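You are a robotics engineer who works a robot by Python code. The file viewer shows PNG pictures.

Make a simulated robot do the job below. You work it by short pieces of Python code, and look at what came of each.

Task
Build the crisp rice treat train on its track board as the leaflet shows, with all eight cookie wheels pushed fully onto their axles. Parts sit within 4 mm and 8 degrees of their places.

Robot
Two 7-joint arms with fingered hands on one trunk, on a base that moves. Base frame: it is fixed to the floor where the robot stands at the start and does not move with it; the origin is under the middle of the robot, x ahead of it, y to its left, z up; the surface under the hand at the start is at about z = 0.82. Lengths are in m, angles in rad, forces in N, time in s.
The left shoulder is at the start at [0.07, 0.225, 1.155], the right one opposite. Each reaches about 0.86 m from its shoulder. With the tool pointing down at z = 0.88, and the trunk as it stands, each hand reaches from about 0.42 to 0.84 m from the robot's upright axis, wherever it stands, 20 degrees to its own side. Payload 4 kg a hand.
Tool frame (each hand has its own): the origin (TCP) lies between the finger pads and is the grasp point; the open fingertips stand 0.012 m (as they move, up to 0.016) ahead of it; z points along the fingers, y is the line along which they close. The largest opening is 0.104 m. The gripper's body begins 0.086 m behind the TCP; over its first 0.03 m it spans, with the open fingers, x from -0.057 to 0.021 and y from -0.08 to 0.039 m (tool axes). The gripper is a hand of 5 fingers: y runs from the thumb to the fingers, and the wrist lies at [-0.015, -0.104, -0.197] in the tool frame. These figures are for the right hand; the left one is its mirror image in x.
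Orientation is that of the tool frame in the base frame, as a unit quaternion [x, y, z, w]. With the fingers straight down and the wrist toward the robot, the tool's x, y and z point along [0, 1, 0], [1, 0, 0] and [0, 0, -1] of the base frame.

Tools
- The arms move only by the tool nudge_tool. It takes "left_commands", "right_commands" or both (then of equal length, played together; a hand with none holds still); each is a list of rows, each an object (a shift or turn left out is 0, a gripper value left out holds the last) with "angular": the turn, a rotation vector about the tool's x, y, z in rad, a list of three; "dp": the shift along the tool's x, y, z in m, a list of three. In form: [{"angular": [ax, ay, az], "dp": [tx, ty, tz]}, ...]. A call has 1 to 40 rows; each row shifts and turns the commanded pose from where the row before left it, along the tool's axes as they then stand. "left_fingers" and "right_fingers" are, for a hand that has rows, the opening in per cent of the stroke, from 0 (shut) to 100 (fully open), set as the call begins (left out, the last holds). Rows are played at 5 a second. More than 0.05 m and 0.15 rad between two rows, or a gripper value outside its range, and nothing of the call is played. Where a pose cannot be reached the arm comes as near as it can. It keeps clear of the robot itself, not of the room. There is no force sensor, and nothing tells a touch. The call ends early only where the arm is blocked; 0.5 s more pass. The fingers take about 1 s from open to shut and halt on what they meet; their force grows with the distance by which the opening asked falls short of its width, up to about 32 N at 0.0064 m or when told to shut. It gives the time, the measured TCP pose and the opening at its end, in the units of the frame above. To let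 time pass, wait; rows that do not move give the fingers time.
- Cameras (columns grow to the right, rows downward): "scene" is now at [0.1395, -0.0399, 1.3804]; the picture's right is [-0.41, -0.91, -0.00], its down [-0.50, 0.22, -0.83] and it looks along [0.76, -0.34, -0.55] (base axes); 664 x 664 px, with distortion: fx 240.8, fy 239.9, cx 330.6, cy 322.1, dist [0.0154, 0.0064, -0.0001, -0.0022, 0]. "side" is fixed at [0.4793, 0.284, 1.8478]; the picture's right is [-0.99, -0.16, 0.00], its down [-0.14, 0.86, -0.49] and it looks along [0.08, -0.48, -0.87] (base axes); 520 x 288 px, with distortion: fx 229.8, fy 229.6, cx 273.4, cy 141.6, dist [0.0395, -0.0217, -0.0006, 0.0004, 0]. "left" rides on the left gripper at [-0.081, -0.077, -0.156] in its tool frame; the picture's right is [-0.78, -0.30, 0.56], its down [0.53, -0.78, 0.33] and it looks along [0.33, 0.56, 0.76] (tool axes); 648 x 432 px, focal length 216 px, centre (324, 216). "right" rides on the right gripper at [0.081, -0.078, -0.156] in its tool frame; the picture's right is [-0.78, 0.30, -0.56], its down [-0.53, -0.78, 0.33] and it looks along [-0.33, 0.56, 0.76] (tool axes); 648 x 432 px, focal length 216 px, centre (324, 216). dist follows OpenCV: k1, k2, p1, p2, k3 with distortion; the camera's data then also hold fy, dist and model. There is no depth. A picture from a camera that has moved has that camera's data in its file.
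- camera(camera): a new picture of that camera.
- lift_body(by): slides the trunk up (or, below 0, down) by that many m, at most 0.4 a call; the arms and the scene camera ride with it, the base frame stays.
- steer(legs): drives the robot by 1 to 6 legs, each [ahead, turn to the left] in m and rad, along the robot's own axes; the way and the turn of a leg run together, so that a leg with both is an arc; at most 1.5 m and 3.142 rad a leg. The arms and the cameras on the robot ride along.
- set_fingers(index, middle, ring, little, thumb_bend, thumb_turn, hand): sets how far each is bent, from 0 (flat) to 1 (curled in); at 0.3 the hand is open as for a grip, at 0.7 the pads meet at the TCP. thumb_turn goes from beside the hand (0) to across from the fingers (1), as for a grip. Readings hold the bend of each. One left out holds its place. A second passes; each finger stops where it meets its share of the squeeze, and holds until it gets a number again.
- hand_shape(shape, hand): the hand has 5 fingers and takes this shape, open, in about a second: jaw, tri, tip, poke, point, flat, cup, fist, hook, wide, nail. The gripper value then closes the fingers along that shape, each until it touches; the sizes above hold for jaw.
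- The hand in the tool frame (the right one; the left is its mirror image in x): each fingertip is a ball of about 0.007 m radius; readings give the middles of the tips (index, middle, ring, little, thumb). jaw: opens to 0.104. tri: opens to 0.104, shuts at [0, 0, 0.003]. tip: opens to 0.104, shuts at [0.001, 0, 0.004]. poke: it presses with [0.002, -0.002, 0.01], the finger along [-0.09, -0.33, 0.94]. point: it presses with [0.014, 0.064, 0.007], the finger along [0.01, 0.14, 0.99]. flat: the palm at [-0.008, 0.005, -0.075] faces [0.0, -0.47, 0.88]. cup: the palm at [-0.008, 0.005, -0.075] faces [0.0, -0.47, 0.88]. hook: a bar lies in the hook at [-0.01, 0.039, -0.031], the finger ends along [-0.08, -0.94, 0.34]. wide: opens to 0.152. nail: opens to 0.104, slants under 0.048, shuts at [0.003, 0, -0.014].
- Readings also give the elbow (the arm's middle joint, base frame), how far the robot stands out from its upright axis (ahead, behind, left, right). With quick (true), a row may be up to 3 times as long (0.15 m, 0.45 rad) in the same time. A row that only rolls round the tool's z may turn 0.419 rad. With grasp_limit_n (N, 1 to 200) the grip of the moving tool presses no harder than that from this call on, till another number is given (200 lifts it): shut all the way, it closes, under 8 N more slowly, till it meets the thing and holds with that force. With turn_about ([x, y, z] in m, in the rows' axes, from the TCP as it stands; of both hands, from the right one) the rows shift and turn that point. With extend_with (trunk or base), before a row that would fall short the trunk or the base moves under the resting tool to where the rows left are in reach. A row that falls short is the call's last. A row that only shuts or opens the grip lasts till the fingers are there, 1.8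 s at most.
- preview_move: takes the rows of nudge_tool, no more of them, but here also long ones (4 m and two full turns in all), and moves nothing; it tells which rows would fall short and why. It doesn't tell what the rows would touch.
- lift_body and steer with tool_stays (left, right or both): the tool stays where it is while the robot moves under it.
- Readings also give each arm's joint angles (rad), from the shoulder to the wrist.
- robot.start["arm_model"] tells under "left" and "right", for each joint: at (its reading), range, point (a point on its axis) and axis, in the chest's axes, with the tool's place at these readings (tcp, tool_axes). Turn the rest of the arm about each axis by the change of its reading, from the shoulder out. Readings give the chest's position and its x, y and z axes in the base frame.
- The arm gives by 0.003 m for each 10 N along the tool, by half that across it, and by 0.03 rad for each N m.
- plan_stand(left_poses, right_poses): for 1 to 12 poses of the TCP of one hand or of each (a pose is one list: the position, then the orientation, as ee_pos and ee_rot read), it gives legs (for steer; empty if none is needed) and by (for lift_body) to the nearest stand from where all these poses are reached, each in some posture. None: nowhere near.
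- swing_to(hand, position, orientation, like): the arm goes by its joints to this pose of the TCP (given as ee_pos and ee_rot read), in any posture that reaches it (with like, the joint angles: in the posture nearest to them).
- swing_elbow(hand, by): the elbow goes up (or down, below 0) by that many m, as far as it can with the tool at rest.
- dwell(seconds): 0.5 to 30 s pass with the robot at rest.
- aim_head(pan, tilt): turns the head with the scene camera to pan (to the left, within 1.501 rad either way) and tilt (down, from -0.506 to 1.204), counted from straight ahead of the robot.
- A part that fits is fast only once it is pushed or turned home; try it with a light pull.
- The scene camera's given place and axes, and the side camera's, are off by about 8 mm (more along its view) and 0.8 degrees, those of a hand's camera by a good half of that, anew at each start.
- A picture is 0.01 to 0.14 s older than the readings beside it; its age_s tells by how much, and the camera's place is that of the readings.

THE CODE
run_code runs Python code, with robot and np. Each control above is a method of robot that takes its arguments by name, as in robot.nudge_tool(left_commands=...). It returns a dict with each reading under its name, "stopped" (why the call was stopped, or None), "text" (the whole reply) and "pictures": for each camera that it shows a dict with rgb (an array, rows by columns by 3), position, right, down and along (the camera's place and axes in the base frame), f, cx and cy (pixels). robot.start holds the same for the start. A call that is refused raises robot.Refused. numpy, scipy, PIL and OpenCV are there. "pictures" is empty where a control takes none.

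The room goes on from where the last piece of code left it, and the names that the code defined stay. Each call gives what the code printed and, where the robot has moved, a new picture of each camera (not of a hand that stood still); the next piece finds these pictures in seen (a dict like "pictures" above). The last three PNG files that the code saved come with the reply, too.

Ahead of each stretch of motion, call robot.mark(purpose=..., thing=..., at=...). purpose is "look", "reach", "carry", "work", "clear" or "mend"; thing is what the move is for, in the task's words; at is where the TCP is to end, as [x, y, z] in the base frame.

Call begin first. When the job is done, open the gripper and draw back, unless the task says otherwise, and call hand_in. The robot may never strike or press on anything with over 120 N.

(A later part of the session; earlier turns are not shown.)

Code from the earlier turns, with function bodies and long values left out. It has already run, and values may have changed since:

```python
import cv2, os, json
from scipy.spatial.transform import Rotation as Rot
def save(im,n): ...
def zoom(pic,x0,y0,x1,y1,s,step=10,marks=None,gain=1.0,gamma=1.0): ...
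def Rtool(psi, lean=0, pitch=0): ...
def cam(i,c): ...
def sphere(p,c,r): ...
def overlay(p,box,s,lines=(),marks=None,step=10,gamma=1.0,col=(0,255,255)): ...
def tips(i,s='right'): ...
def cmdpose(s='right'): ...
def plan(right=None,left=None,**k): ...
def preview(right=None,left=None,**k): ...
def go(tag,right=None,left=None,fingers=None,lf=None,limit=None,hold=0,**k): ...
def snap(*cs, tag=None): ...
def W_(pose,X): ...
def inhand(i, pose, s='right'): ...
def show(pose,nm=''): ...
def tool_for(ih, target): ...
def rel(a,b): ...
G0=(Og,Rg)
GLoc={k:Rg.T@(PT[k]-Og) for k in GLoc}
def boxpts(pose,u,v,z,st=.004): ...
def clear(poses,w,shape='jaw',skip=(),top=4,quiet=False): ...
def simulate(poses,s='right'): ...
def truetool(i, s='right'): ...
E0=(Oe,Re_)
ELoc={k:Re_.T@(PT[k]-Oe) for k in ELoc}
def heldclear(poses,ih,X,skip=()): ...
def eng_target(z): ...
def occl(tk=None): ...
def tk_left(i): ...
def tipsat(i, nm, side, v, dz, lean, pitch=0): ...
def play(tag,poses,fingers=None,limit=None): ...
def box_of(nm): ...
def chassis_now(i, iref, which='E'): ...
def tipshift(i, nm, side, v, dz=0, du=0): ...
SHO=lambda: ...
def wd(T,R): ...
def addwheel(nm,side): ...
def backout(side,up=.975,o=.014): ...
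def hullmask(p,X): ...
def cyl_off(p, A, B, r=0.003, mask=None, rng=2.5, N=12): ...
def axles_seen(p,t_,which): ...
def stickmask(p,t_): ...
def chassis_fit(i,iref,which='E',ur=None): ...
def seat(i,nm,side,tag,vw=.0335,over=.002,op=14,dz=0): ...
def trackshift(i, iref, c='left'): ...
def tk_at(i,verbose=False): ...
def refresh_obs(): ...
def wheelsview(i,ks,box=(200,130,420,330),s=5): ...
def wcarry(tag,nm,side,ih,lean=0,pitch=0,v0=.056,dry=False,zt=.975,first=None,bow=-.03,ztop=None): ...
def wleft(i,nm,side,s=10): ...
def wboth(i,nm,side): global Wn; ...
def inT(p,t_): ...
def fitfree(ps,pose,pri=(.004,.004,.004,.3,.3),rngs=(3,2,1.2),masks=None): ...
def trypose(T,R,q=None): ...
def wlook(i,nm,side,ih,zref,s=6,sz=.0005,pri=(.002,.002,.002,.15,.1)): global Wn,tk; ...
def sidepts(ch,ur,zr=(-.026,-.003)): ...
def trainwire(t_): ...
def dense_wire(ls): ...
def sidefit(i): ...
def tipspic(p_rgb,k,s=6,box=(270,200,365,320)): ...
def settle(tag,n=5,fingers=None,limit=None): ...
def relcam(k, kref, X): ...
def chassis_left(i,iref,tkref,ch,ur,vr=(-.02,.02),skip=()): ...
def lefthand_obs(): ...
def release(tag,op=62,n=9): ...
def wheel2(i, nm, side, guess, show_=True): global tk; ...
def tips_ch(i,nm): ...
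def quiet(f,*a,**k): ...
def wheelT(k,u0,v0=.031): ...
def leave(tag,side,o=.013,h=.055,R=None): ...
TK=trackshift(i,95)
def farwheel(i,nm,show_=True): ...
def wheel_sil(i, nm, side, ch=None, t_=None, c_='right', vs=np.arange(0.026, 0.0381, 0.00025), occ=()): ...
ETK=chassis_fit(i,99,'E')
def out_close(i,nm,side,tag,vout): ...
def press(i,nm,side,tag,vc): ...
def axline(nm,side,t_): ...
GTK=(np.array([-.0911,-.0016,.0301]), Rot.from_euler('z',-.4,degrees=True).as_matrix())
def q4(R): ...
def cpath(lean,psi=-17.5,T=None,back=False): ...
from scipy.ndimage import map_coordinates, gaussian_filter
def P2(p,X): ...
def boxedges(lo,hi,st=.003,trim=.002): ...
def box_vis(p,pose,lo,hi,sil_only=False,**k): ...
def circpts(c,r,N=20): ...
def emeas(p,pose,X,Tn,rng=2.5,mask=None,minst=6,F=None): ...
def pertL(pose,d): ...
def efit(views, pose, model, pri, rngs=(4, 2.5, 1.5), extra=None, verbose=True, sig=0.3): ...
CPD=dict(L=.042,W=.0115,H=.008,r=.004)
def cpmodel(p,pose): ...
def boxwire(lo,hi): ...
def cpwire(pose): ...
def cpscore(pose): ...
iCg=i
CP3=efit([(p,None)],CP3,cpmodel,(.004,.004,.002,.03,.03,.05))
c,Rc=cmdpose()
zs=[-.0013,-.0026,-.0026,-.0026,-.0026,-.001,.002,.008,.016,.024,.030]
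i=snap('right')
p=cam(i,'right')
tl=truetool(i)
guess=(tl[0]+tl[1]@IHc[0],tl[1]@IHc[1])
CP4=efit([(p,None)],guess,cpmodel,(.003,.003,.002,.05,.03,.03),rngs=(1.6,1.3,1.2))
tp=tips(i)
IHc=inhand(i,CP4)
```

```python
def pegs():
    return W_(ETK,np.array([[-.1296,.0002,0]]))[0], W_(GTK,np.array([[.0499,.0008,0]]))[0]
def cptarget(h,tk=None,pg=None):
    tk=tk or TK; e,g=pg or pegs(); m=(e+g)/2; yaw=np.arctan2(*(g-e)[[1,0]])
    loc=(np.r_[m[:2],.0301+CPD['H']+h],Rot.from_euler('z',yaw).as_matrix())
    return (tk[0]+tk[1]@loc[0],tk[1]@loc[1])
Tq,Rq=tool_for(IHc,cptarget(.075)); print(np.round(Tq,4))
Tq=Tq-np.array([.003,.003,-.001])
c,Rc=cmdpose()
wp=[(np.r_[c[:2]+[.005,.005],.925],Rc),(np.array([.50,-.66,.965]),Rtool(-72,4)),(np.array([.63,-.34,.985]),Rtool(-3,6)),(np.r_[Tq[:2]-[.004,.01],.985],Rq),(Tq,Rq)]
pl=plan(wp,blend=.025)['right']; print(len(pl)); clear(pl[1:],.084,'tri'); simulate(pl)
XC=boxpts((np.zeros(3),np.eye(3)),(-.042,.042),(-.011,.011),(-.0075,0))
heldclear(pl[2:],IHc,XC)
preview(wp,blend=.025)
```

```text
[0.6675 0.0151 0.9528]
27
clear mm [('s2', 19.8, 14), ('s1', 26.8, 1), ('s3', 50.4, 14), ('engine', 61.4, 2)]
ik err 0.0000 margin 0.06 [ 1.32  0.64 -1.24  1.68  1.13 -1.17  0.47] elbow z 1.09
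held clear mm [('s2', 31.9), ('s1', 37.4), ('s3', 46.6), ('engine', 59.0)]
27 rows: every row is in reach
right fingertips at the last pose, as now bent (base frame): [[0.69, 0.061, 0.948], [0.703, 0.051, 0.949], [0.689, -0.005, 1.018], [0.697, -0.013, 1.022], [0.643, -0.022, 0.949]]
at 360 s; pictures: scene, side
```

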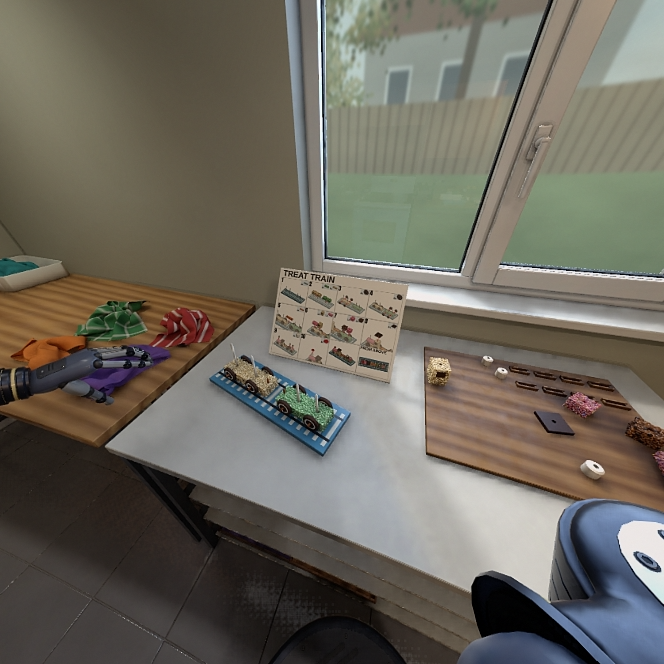

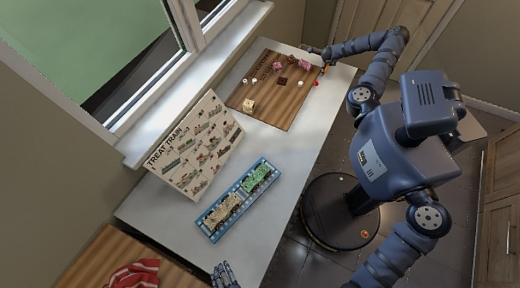

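```python
Tq,Rq=tool_for(IHc,cptarget(.045)); Tq=Tq-np.array([.003,.003,-.001])
wp[-2]=(np.r_[Tq[:2],.985],Rq); wp[-1]=(Tq,Rq)
pl=plan(wp,blend=.025)['right']; clear(pl[1:],.084,'tri')
r=go('cp_carry',right=wp,blend=.025)
def cplook(i,show_=True):
    global IHc
    p=cam(i,'right'); tl=truetool(i); guess=(tl[0]+tl[1]@IHc[0],tl[1]@IHc[1])
    q=efit([(p,None)],guess,cpmodel,(.002,.002,.001,.03,.02,.02),rngs=(1.6,1.3,1.2)); IHc=inhand(i,q)
    print('in hand',np.round(IHc[0]*1e3,1))
    t_=tk_at(i,True); ql=rel(t_,q) if False else (t_[1].T@(q[0]-t_[0]),t_[1].T@q[1])
    hs=W_(ql,np.array([[-.03,0,-CPD['H']],[.03,0,-CPD['H']]])); e,g=pegs()
    print('holes-pegs mm E',np.round((hs[0]-e)*1e3,1),'G',np.round((hs[1]-g)*1e3,1),'tilt deg',np.round(np.degrees(ql[1][2,:2]),1))
    if show_:
        L=cpwire(q)+[W_(t_,np.array([x,x+[0,0,.0175]])) for x in (e,g)]
        save(np.hstack([zoom(p,255,175,365,335,5),overlay(p,(255,175,365,335),5,lines=L)]),'a.png')
    return q,t_
i=snap('right','left')
q,t_=cplook(i)
```

```text
clear mm [('s2', 9.9, 14), ('s1', 21.3, 1), ('engine', 31.8, 2), ('wagon', 36.0, 14)]
cp_carry right t 366.0 fk [0.6689 0.0133 0.9228] fk-cmd [ 3.4  1.3 -1. ] ee-cmd [ 4.7  3.  -1.1] rot fk [ 1.7 -2.3 -0.3] ee [ 2.1 -2.7 -1. ] w 0.0828 
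   q [1.138, 0.586, -1.065, 1.663, 1.004, -1.22, 0.394] elbow [0.5417, -0.3737, 1.0418] chest z 1.1522
efit n [123] mad 0.24 d [ -0.4   0.3  -0.8 -42.7   1.8   3.6] sd [ 0.3  0.3  0.6 12.8  9.   4.5]
in hand [0.4 3.2 6.9]
track 157 right n 95 mad 0.03 d mm/mrad [-0.1  0.9 -0.   0.6 -0.7  3.3] bias [ 0.09  0.02 -0.2 ] sd [0.1 0.1 0.2 2.8 1.4 0.9]
holes-pegs mm E [-1.2 -2.9 44.4] G [ 0.9 -2.9 44.1] tilt deg [-0.2 -2.4]
at 366 s; pictures: scene, right, side, a.png
```

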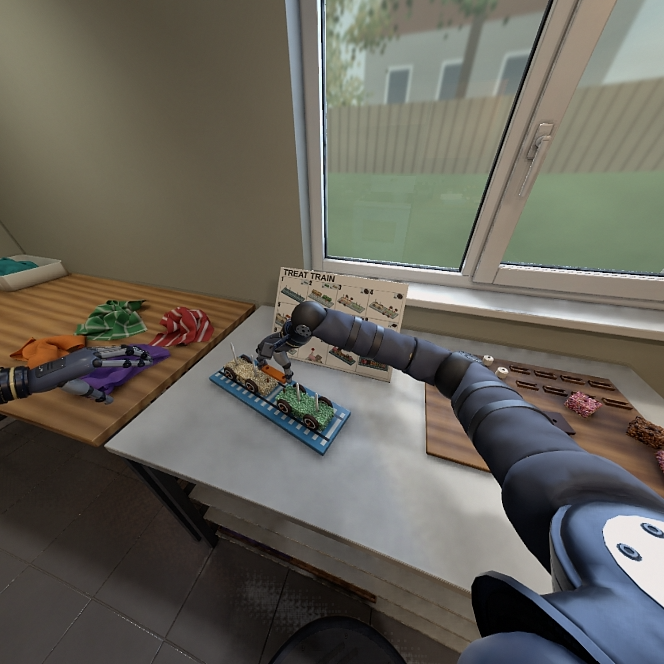

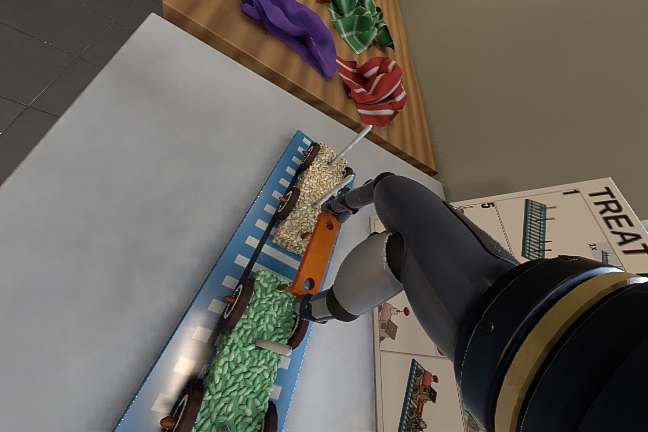

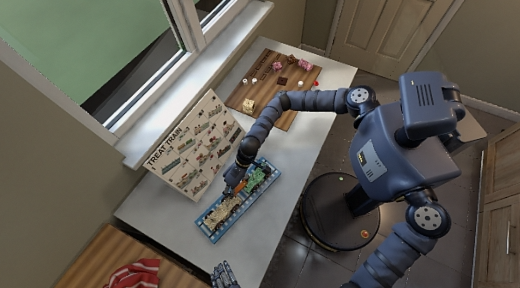

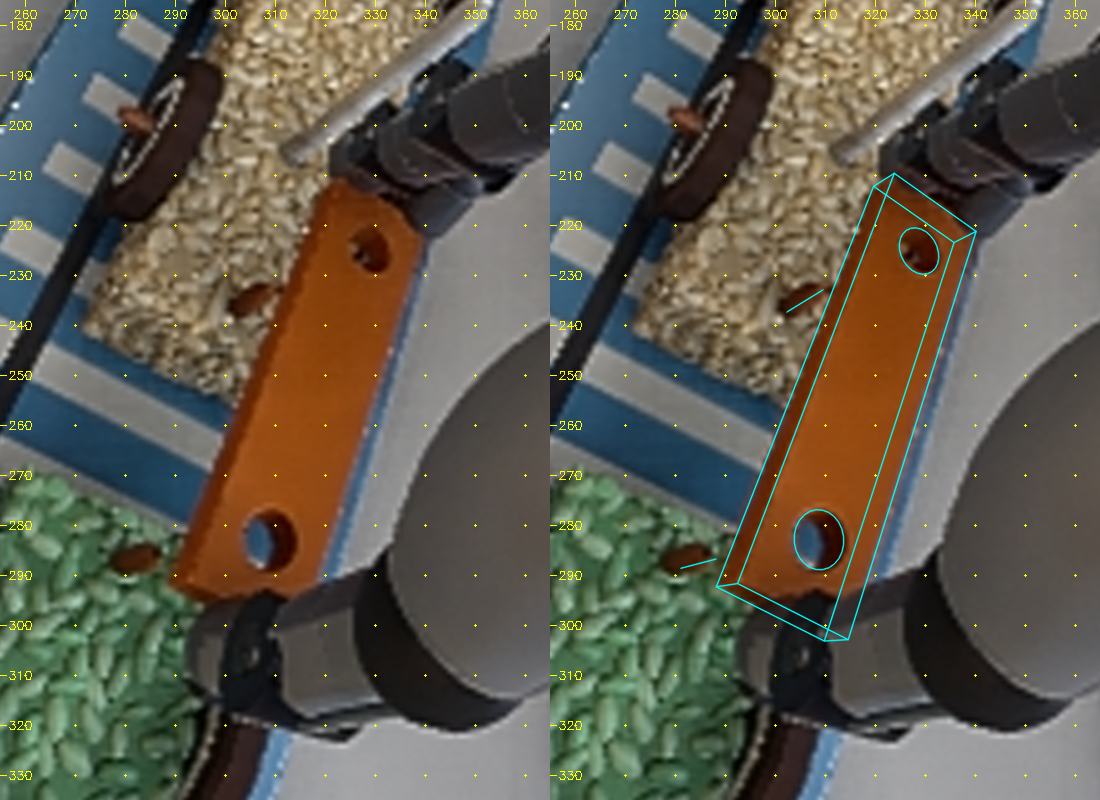

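```python
iCp=i
En=chassis_fit(i,99,'E'); Gn_=chassis_fit(i,105,'G')
tl_=tk_left(i)
pr=cam(i,'right'); pl_=cam(i,'left')
def pegscore(p,t_,x):
    rgb=p['rgb'].astype(np.float32); F=(rgb[...,0]-rgb[...,1])/(rgb.sum(-1)+30)
    a=np.linspace(0,2*np.pi,24,endpoint=False)
    Pts=np.vstack([np.c_[x[0]+r*np.cos(a),x[1]+r*np.sin(a),np.full(24,.0301+z)] for r,z in ((.003,.001),(.003,.014),(.002,.0165),(.0005,.0175))])
    uv=P2(p,W_(t_,Pts)); o=np.floor(uv.min(0))-3; S=8; sz=((np.ceil(uv.max(0))+3-o)*S).astype(int)
    m=np.zeros(sz[::-1],np.uint8); cv2.fillConvexPoly(m,cv2.convexHull(np.round((uv-o)*S*16).astype(np.int32)),1,shift=4)
    ring=cv2.dilate(m,cv2.getStructuringElement(cv2.MORPH_ELLIPSE,(21,21)))-m
    yy,xx=np.mgrid[:sz[1],:sz[0]]; V=map_coordinates(F,[yy/S+o[1],xx/S+o[0]],order=1)
    return V[m>0].mean()-V[ring>0].mean()
out=[]
for nm,x0 in zip('EG',pegs()):
    gs=np.arange(-.003,.00301,.0004); S_=np.zeros((2,len(gs),len(gs)))
    for a,du in enumerate(gs):
        for b,dv in enumerate(gs):
            x=x0[:2]+[du,dv]; S_[0,a,b]=pegscore(pr,t_,x); S_[1,a,b]=pegscore(pl_,tl_,x)
    for k,s in (('right',S_[0]),('left',S_[1]),('both',S_.sum(0))):
        a,b=np.unravel_index(s.argmax(),s.shape); print(nm,k,np.round((x0[:2]+[gs[a],gs[b]])*1e3,1),round(s.max(),3))
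    out.append(np.r_[x0[:2]+[gs[a],gs[b]],.0301])
print('from chassis fits',W_(En,np.array([[-.1296,.0002,0]]))[0],W_(Gn_,np.array([[.0499,.0008,0]]))[0])
ims=[]
for nm,side,ch in (('eR',1,En),('eF',1,En),('gF',1,Gn_),('gR',1,Gn_)):
    try: v_,im=wheel_sil(i,nm,side,ch=ch); ims.append(im)
    except Exception as e: print(nm,e)
h=min(m.shape[0] for m in ims); save(np.hstack([m[:h] for m in ims]),'a.png')
save(overlay(pl_,(380,80,490,190),7,lines=[W_(tl_,np.array([x,x+[0,0,.0175]])) for x in out]+cpwire((tl_[0]+tl_[1]@t_[1].T@(q[0]-t_[0]),tl_[1]@t_[1].T@q[1]))),'b.png')
```

```text
ncc 0.44 n 2385 E now [0.1508 0.0008 0.0301] ypr [1.48 0.   0.  ]
ncc 0.86 n 2093 G now [-0.0911 -0.0009  0.0301] ypr [ 0.82  0.05 -0.05]
track 157 left n 200 mad 0.12 d mm/mrad [-0.3 -0.3 -0.5 -0.2  0.1  0.6] bias [ 0.16  0.06 -0.06] sd [0.1 0.3 0.2 1.  0.7 1.6]
E right [20.7 -1.2] 0.122
E left [21.1 -2.4] 0.16
E both [21.1 -1.6] 0.279
G right [-41.4   1.1] 0.179
G left [-40.6   1.9] 0.132
G both [-41.4   1.1] 0.309
from chassis fits [ 0.0212 -0.0024  0.0301] [-0.0412  0.0006  0.0301]
157 eR 1 v 31.0
157 eF 1 v 31.0
157 gF 1 v 30.8
157 gR 1 v 30.5
at 366 s; pictures: a.png, b.png
```

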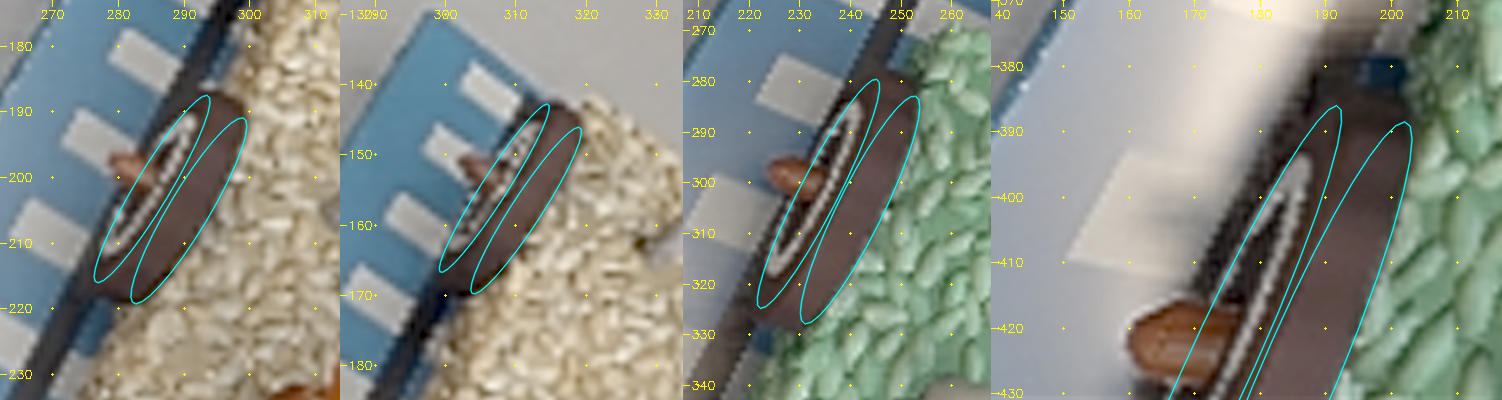

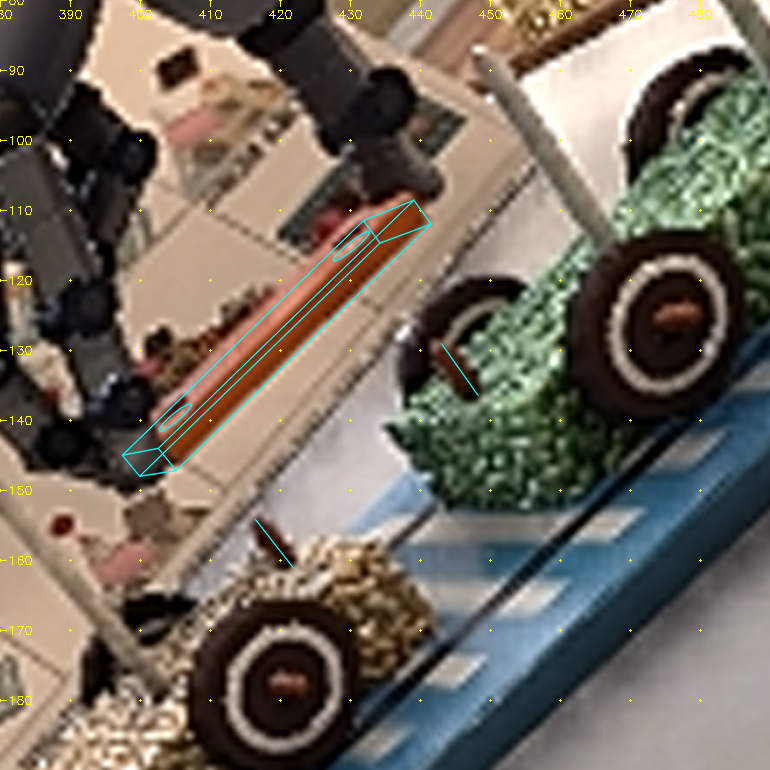

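```python
ETK=En; GTK=Gn_
PG=(np.array([.0211,-.0020,.0301]),np.array([-.0413,.0008,.0301]))
def pegs(): return PG
def partmove(now,target,rot=1.0):
    # command pose that takes the held part from its measured pose to the target
    c,Rc=cmdpose(); dR=Rot.from_rotvec(Rot.from_matrix(target[1]@now[1].T).as_rotvec()*rot).as_matrix()
    return (target[0]+dR@(c-now[0]),dR@Rc)
tgt=cptarget(.0215,t_)
# roll about the coupling's length is poorly measured: take half of it
tg=partmove(q,tgt)
rv=q[1].T@Rot.from_matrix(tgt[1]@q[1].T).as_rotvec(); print(np.degrees(rv)); rv[0]*=.4
dR=Rot.from_rotvec(q[1]@rv).as_matrix(); c,Rc=cmdpose(); tg=(tgt[0]+dR@(c-q[0]),dR@Rc)
clear([tg],.084,'tri')
r=go('cp_near',right=[tg],v=.05)
i=snap('right','left')
q,t_=cplook(i)
tl_=tk_left(i); pl_=cam(i,'left')
save(overlay(pl_,(380,80,490,190),7,lines=[W_(tl_,np.array([x,x+[0,0,.0175]])) for x in PG]+cpwire((tl_[0]+tl_[1]@t_[1].T@(q[0]-t_[0]),tl_[1]@t_[1].T@q[1]))),'b.png')
```

```text
[ 2.3572 -0.1902 -1.6267]
clear mm [('s2', 6.9, 13), ('engine', 10.9, 2), ('on_gF1', 18.3, 14), ('wagon', 18.4, 14)]
cp_near right t 367.5 fk [0.6652 0.0164 0.9   ] fk-cmd [ 3.5  1.8 -1. ] ee-cmd [ 3.7  2.2 -0.8] rot fk [6.4 2.5 1.3] ee [6.2 0.7 2. ] w 0.0828 
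   q [1.101, 0.574, -1.086, 1.667, 0.937, -1.201, 0.44] elbow [0.5371, -0.3747, 1.0313] chest z 1.1522
efit n [123] mad 0.21 d [ 0.1 -0.1  0.3 14.3 -4.9 -4.9] sd [ 0.3  0.3  0.6 13.1  8.8  4.6]
in hand [0.5 3.1 6.5]
track 158 right n 103 mad 0.03 d mm/mrad [-0.   1.1 -0.2  0.5 -0.5  3.1] bias [ 0.11  0.01 -0.19] sd [0.1 0.1 0.2 2.9 1.3 0.9]
holes-pegs mm E [-1.1  0.3 21.8] G [ 1.4  0.3 22.1] tilt deg [ 0.2 -1. ]
track 158 left n 198 mad 0.10 d mm/mrad [-0.1 -0.2 -0.6 -0.1  0.1  1. ] bias [ 0.16  0.06 -0.06] sd [0.1 0.3 0.2 1.  0.7 1.6]
at 367 s; pictures: scene, right, side, a.png, b.png
```

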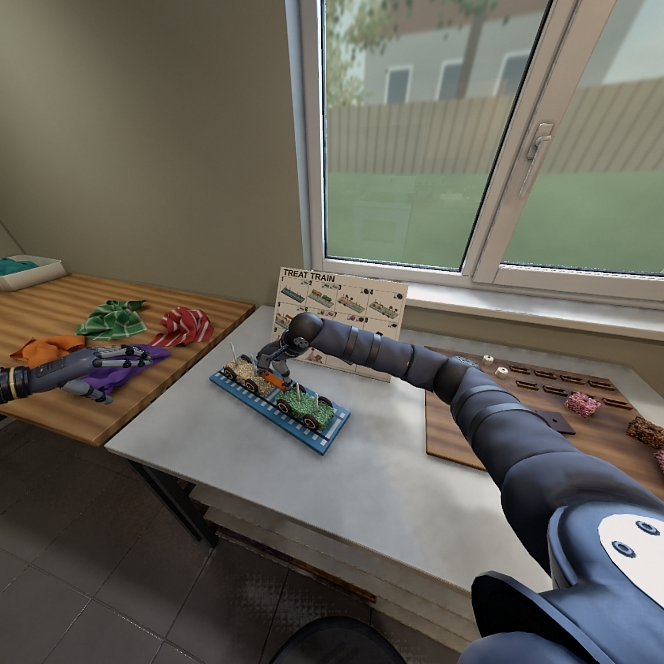

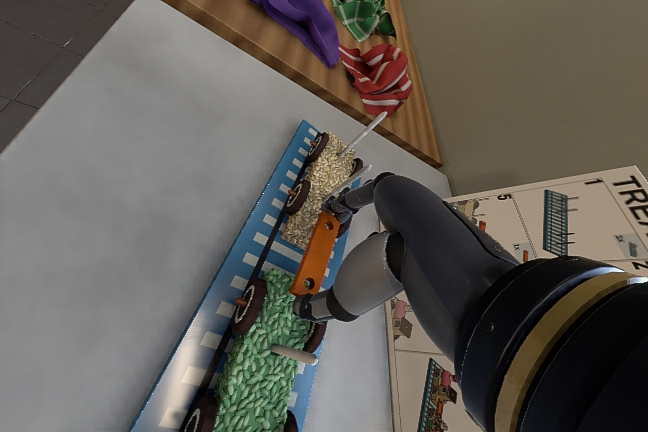

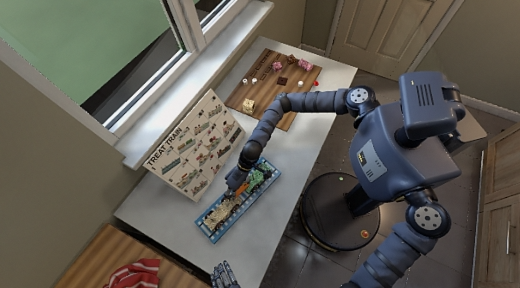

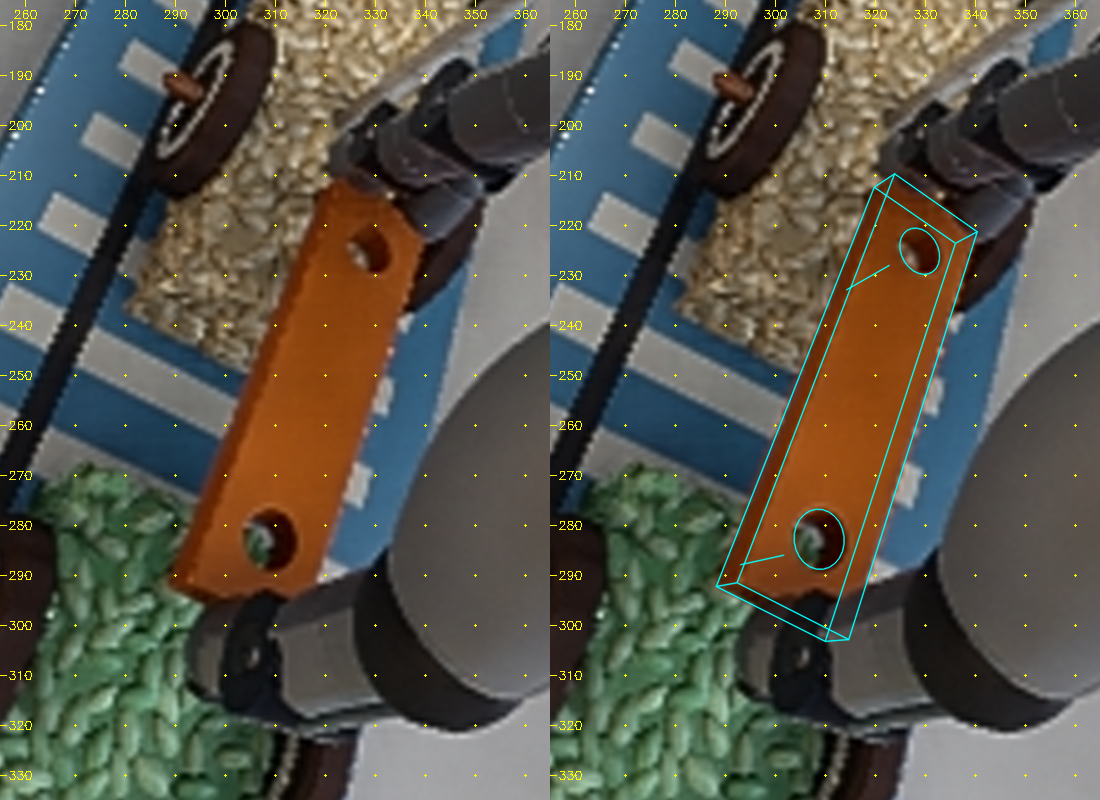

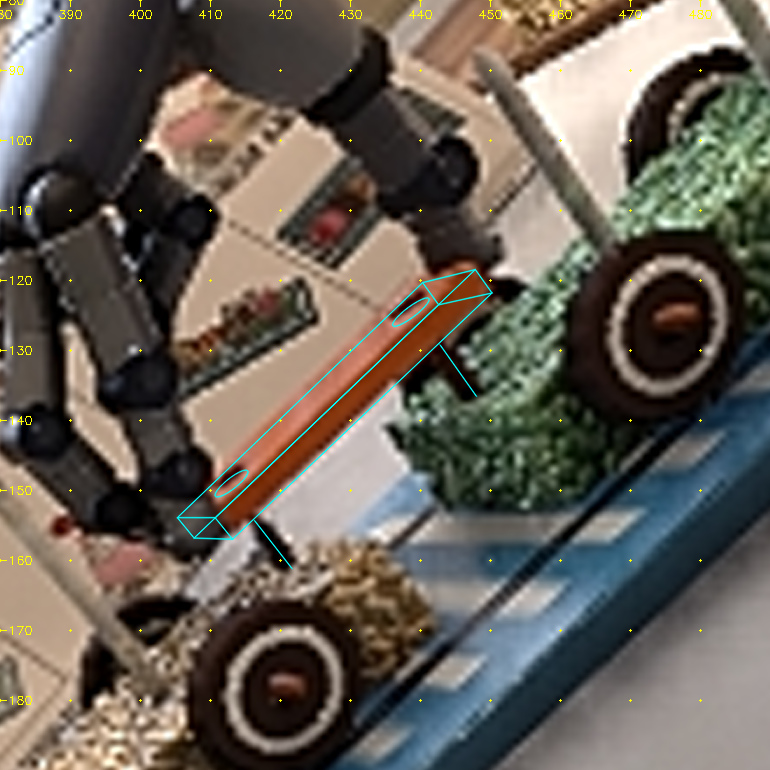

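```python
tgt0=cptarget(.018,t_); tgt=cptarget(.0012,t_)
a=partmove(q,tgt0,rot=0); b=partmove(q,tgt,rot=0)
clear([a,b],.084,'tri',skip=('engine','wagon'))
r=go('cp_insert',right=[a,b],v=.018)
i=snap('right','left')
q,t_=cplook(i)
trackshift(i,98)
tl_=tk_left(i); pl_=cam(i,'left')
save(overlay(pl_,(380,80,490,190),7,lines=cpwire((tl_[0]+tl_[1]@t_[1].T@(q[0]-t_[0]),tl_[1]@t_[1].T@q[1]))),'b.png')
```

```text
clear mm [('s2', 6.4, 13), ('on_eR1', 9.3, 2), ('on_eR-1', 12.4, 5), ('on_gF1', 13.1, 14)]
cp_insert right t 369.5 fk [0.6649 0.0163 0.8791] fk-cmd [ 3.4  1.9 -1.2] ee-cmd [ 4.4  3.4 -1.6] rot fk [5.2 2.8 1.3] ee [6.8 2.6 1.9] w 0.0824 
   q [1.066, 0.572, -1.098, 1.653, 0.909, -1.164, 0.436] elbow [0.5326, -0.3755, 1.0219] chest z 1.1523
efit n [124] mad 0.18 d [ 0.2 -0.2  0.7  2.4 -9.5 -0.4] sd [ 0.3  0.3  0.6 12.7  8.4  4.3]
in hand [0.7 3.  5.8]
track 159 right n 96 mad 0.03 d mm/mrad [-0.3  0.5 -0.7  0.2  0.8  3. ] bias [ 0.12  0.04 -0.24] sd [0.1 0.1 0.2 2.9 1.2 1.1]
holes-pegs mm E [-1.3  1.2  1.9] G [1.2 1.2 2.7] tilt deg [ 0.8 -0.8]
board du 0.1 dv 0.2 mm yaw 0.03 deg ncc 0.95
track 159 left n 196 mad 0.11 d mm/mrad [ 0.  -0.3 -0.7 -0.1  0.2  1. ] bias [ 0.16  0.06 -0.06] sd [0.1 0.3 0.2 1.  0.7 1.6]
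at 370 s; pictures: scene, right, side, a.png, b.png
```

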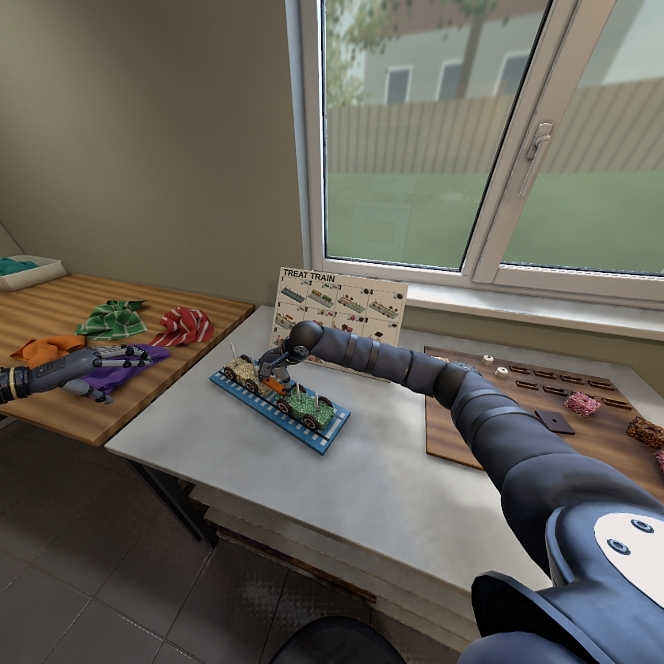

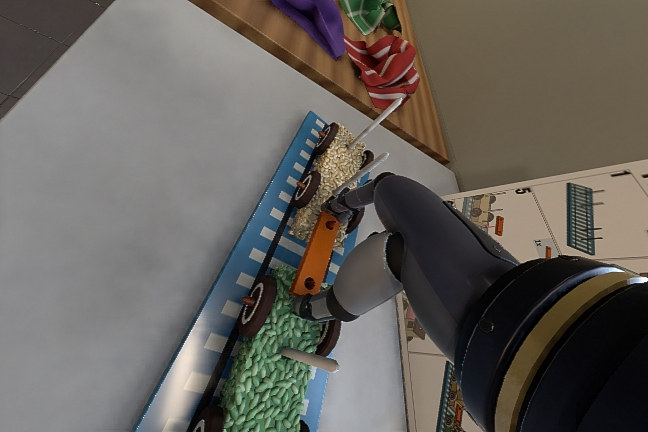

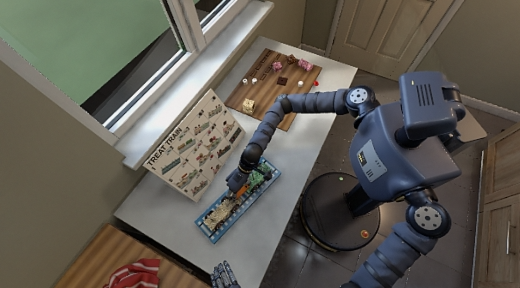

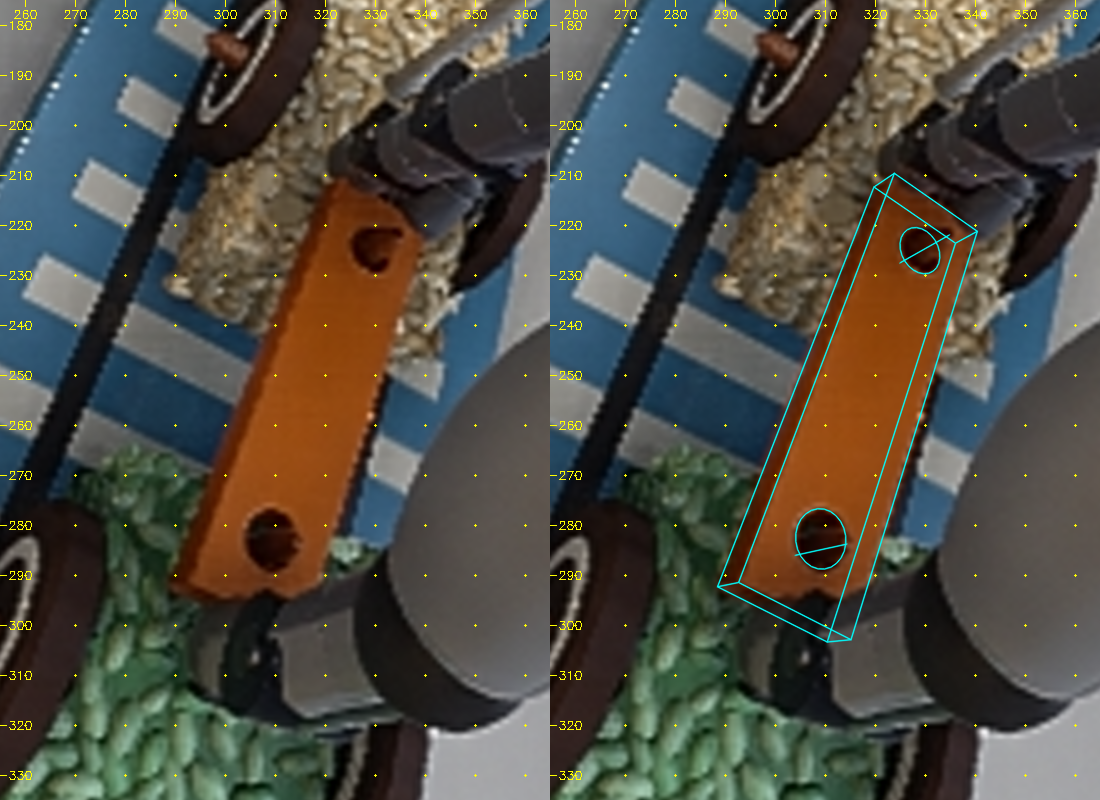

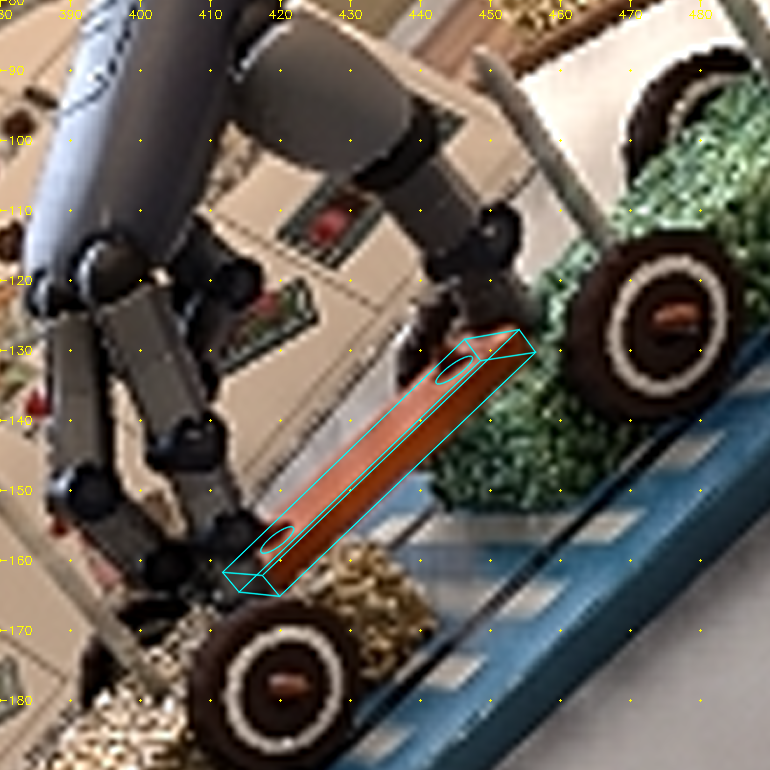

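```python
c,Rc=cmdpose()
r=play('cp_set',[(c+[0,0,-.001],Rc),(c+[0,0,-.002],Rc)])
robot.mark(purpose='clear',thing='orange coupling',at=[float(x) for x in c+[0,0,.10]])
r=settle('cp_open',9,fingers=92)
i=snap('right','left')
p=cam(i,'right'); t_=tk_at(i)
q=efit([(p,None)],cptarget(0,t_),cpmodel,(.002,.002,.002,.02,.02,.02),rngs=(2,1.3,1.2))
ql=(t_[1].T@(q[0]-t_[0]),t_[1].T@q[1]); show(ql,'coupling in track')
tp=tips(i); print('tips in coupling frame mm\n',np.round((tp-q[0])@q[1]*1e3,1)[[0,1,4]])
save(np.hstack([zoom(p,255,175,365,375,4),overlay(p,(255,175,365,375),4,lines=cpwire(q)+[sphere(p,t,.007) for t in tp[[0,1,4]]])]),'a.png')
```

```text
cp_set right t 370.0 fk [0.6644 0.0173 0.8793] fk-cmd [3.8 2.  1. ] ee-cmd [5.3 2.7 0.4] rot fk [4.8 2.6 1.2] ee [6.2 0.7 2. ] w 0.0827 
   q [1.066, 0.571, -1.098, 1.651, 0.909, -1.164, 0.435] elbow [0.5326, -0.3755, 1.0219] chest z 1.1525
cp_open t 372.7 w 0.0944 tips [[0.0087, 0.0537, 0.0036], [0.0001, -0.0545, 0.0021]] [0.33, 0.32, 0.95, 0.96, 0.35, 0.98]
efit n [93] mad 0.31 d [ 0.1 -0.9  2.3 22.1  1.7 -1.4] sd [ 0.3  0.4  0.8 14.3 11.2  5.2]
coupling in track [-0.0102  0.0004  0.0399] ypr [177.35   0.1    1.26]
tips in coupling frame mm
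 [[-51.3  -8.3   2.4]
 [-53.6   9.    2.9]
 [ 56.9   0.9   2.5]]
at 373 s; pictures: scene, right, side, a.png
```

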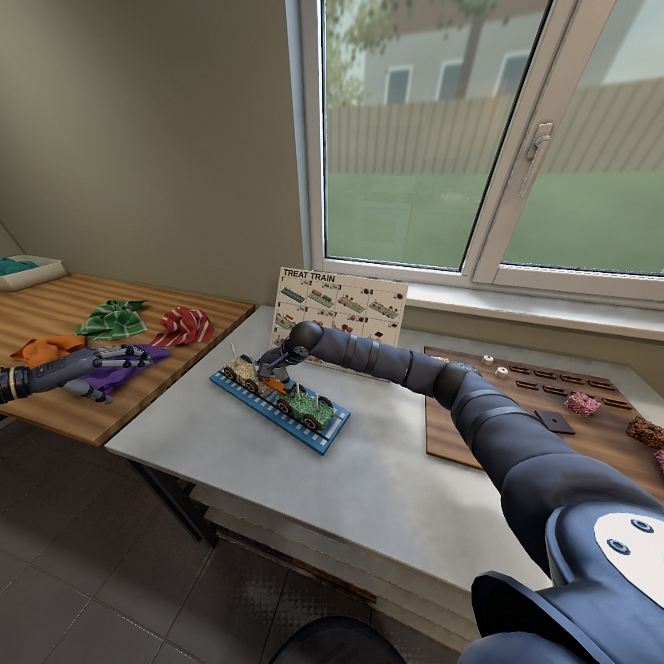

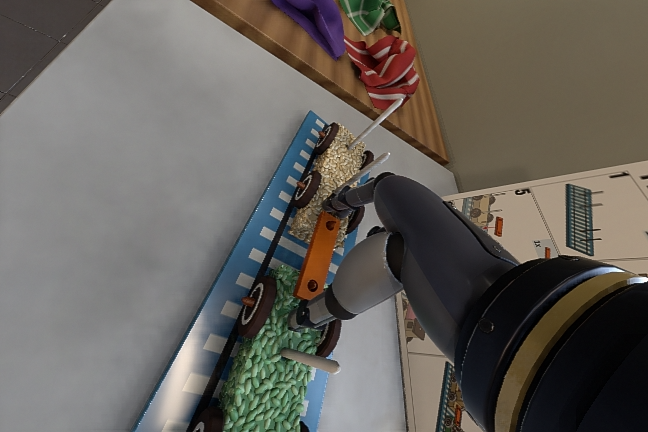

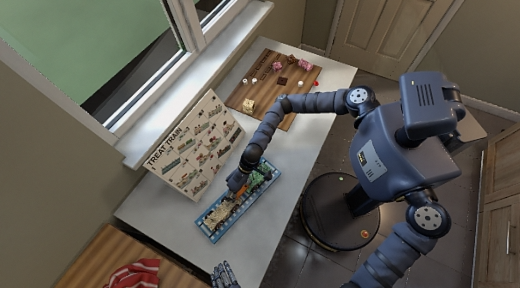

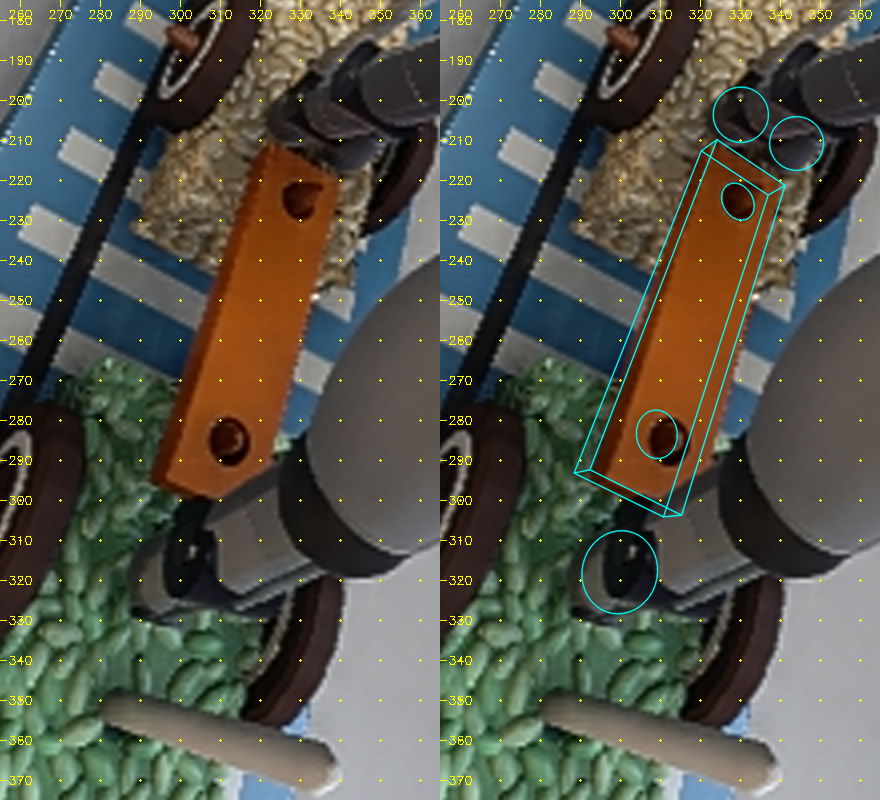

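```python
c,Rc=cmdpose()
u_=TK[1][:,0]
wp=[(c+[0,0,.02]+u_*.001,Rc),(c+[0,0,.088]+u_*.001,Rc)]
r=go('cp_leave',right=wp,v=.1)
i=snap('right','left'); iCo=i
p=cam(i,'right'); t_=tk_at(i,True)
g0=(t_[0]+t_[1]@np.array([-.0102,-.0012,.0376]),t_[1]@Rot.from_euler('z',179,degrees=True).as_matrix())
q=efit([(p,None)],g0,cpmodel,(.003,.003,.002,.01,.01,.04),rngs=(3,2,1.3,1.2))
ql=(t_[1].T@(q[0]-t_[0]),t_[1].T@q[1]); show(ql,'coupling in track')
En=chassis_fit(i,99,'E'); Gn_=chassis_fit(i,105,'G'); trackshift(i,98)
for nm,side,ch in (('eR',1,En),('eF',1,En),('gF',1,Gn_),('gR',1,Gn_)):
    try: v_,im=wheel_sil(i,nm,side,ch=ch)
    except Exception as e: print(nm,e)
save(np.hstack([zoom(p,220,170,350,350,5),overlay(p,(220,170,350,350),5,lines=cpwire(q))]),'a.png')
save(zoom(cam(i,'left'),370,60,550,230,5),'b.png')
```

```text
cp_leave right t 374.5 fk [0.6653 0.0173 0.9628] fk-cmd [ 3.1  1.6 -3.5] ee-cmd [ 4.4  1.9 -1.9] rot fk [-2.6  0.9  1.7] ee [-2.7 -0.7  2. ] w 0.0946 
   q [1.215, 0.562, -1.051, 1.677, 1.021, -1.319, 0.443] elbow [0.5489, -0.3624, 1.0628] chest z 1.1524
track 162 right n 109 mad 0.05 d mm/mrad [-0.4  0.9 -0.5  0.5  2.   3.3] bias [ 0.03 -0.01 -0.16] sd [0.1 0.1 0.3 2.7 1.7 0.9]
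efit n [122] mad 0.17 d [-0.5  0.5  0.5 -2.5  4.9 24.8] sd [0.2 0.3 0.9 9.1 8.8 4. ]
coupling in track [-0.0097 -0.0017  0.0381] ypr [-179.58    0.28   -0.14]
ncc 0.41 n 2868 E now [0.1507 0.0005 0.0301] ypr [1.35 0.   0.  ]
ncc 0.82 n 2333 G now [-0.091  -0.0009  0.0301] ypr [ 0.75  0.05 -0.05]
board du 0.0 dv 0.1 mm yaw 0.01 deg ncc 0.96
162 eR 1 v 31.2
162 eF 1 v 31.2
162 gF 1 v 31.2
162 gR 1 v 31.0
at 375 s; pictures: scene, right, side, a.png, b.png
```

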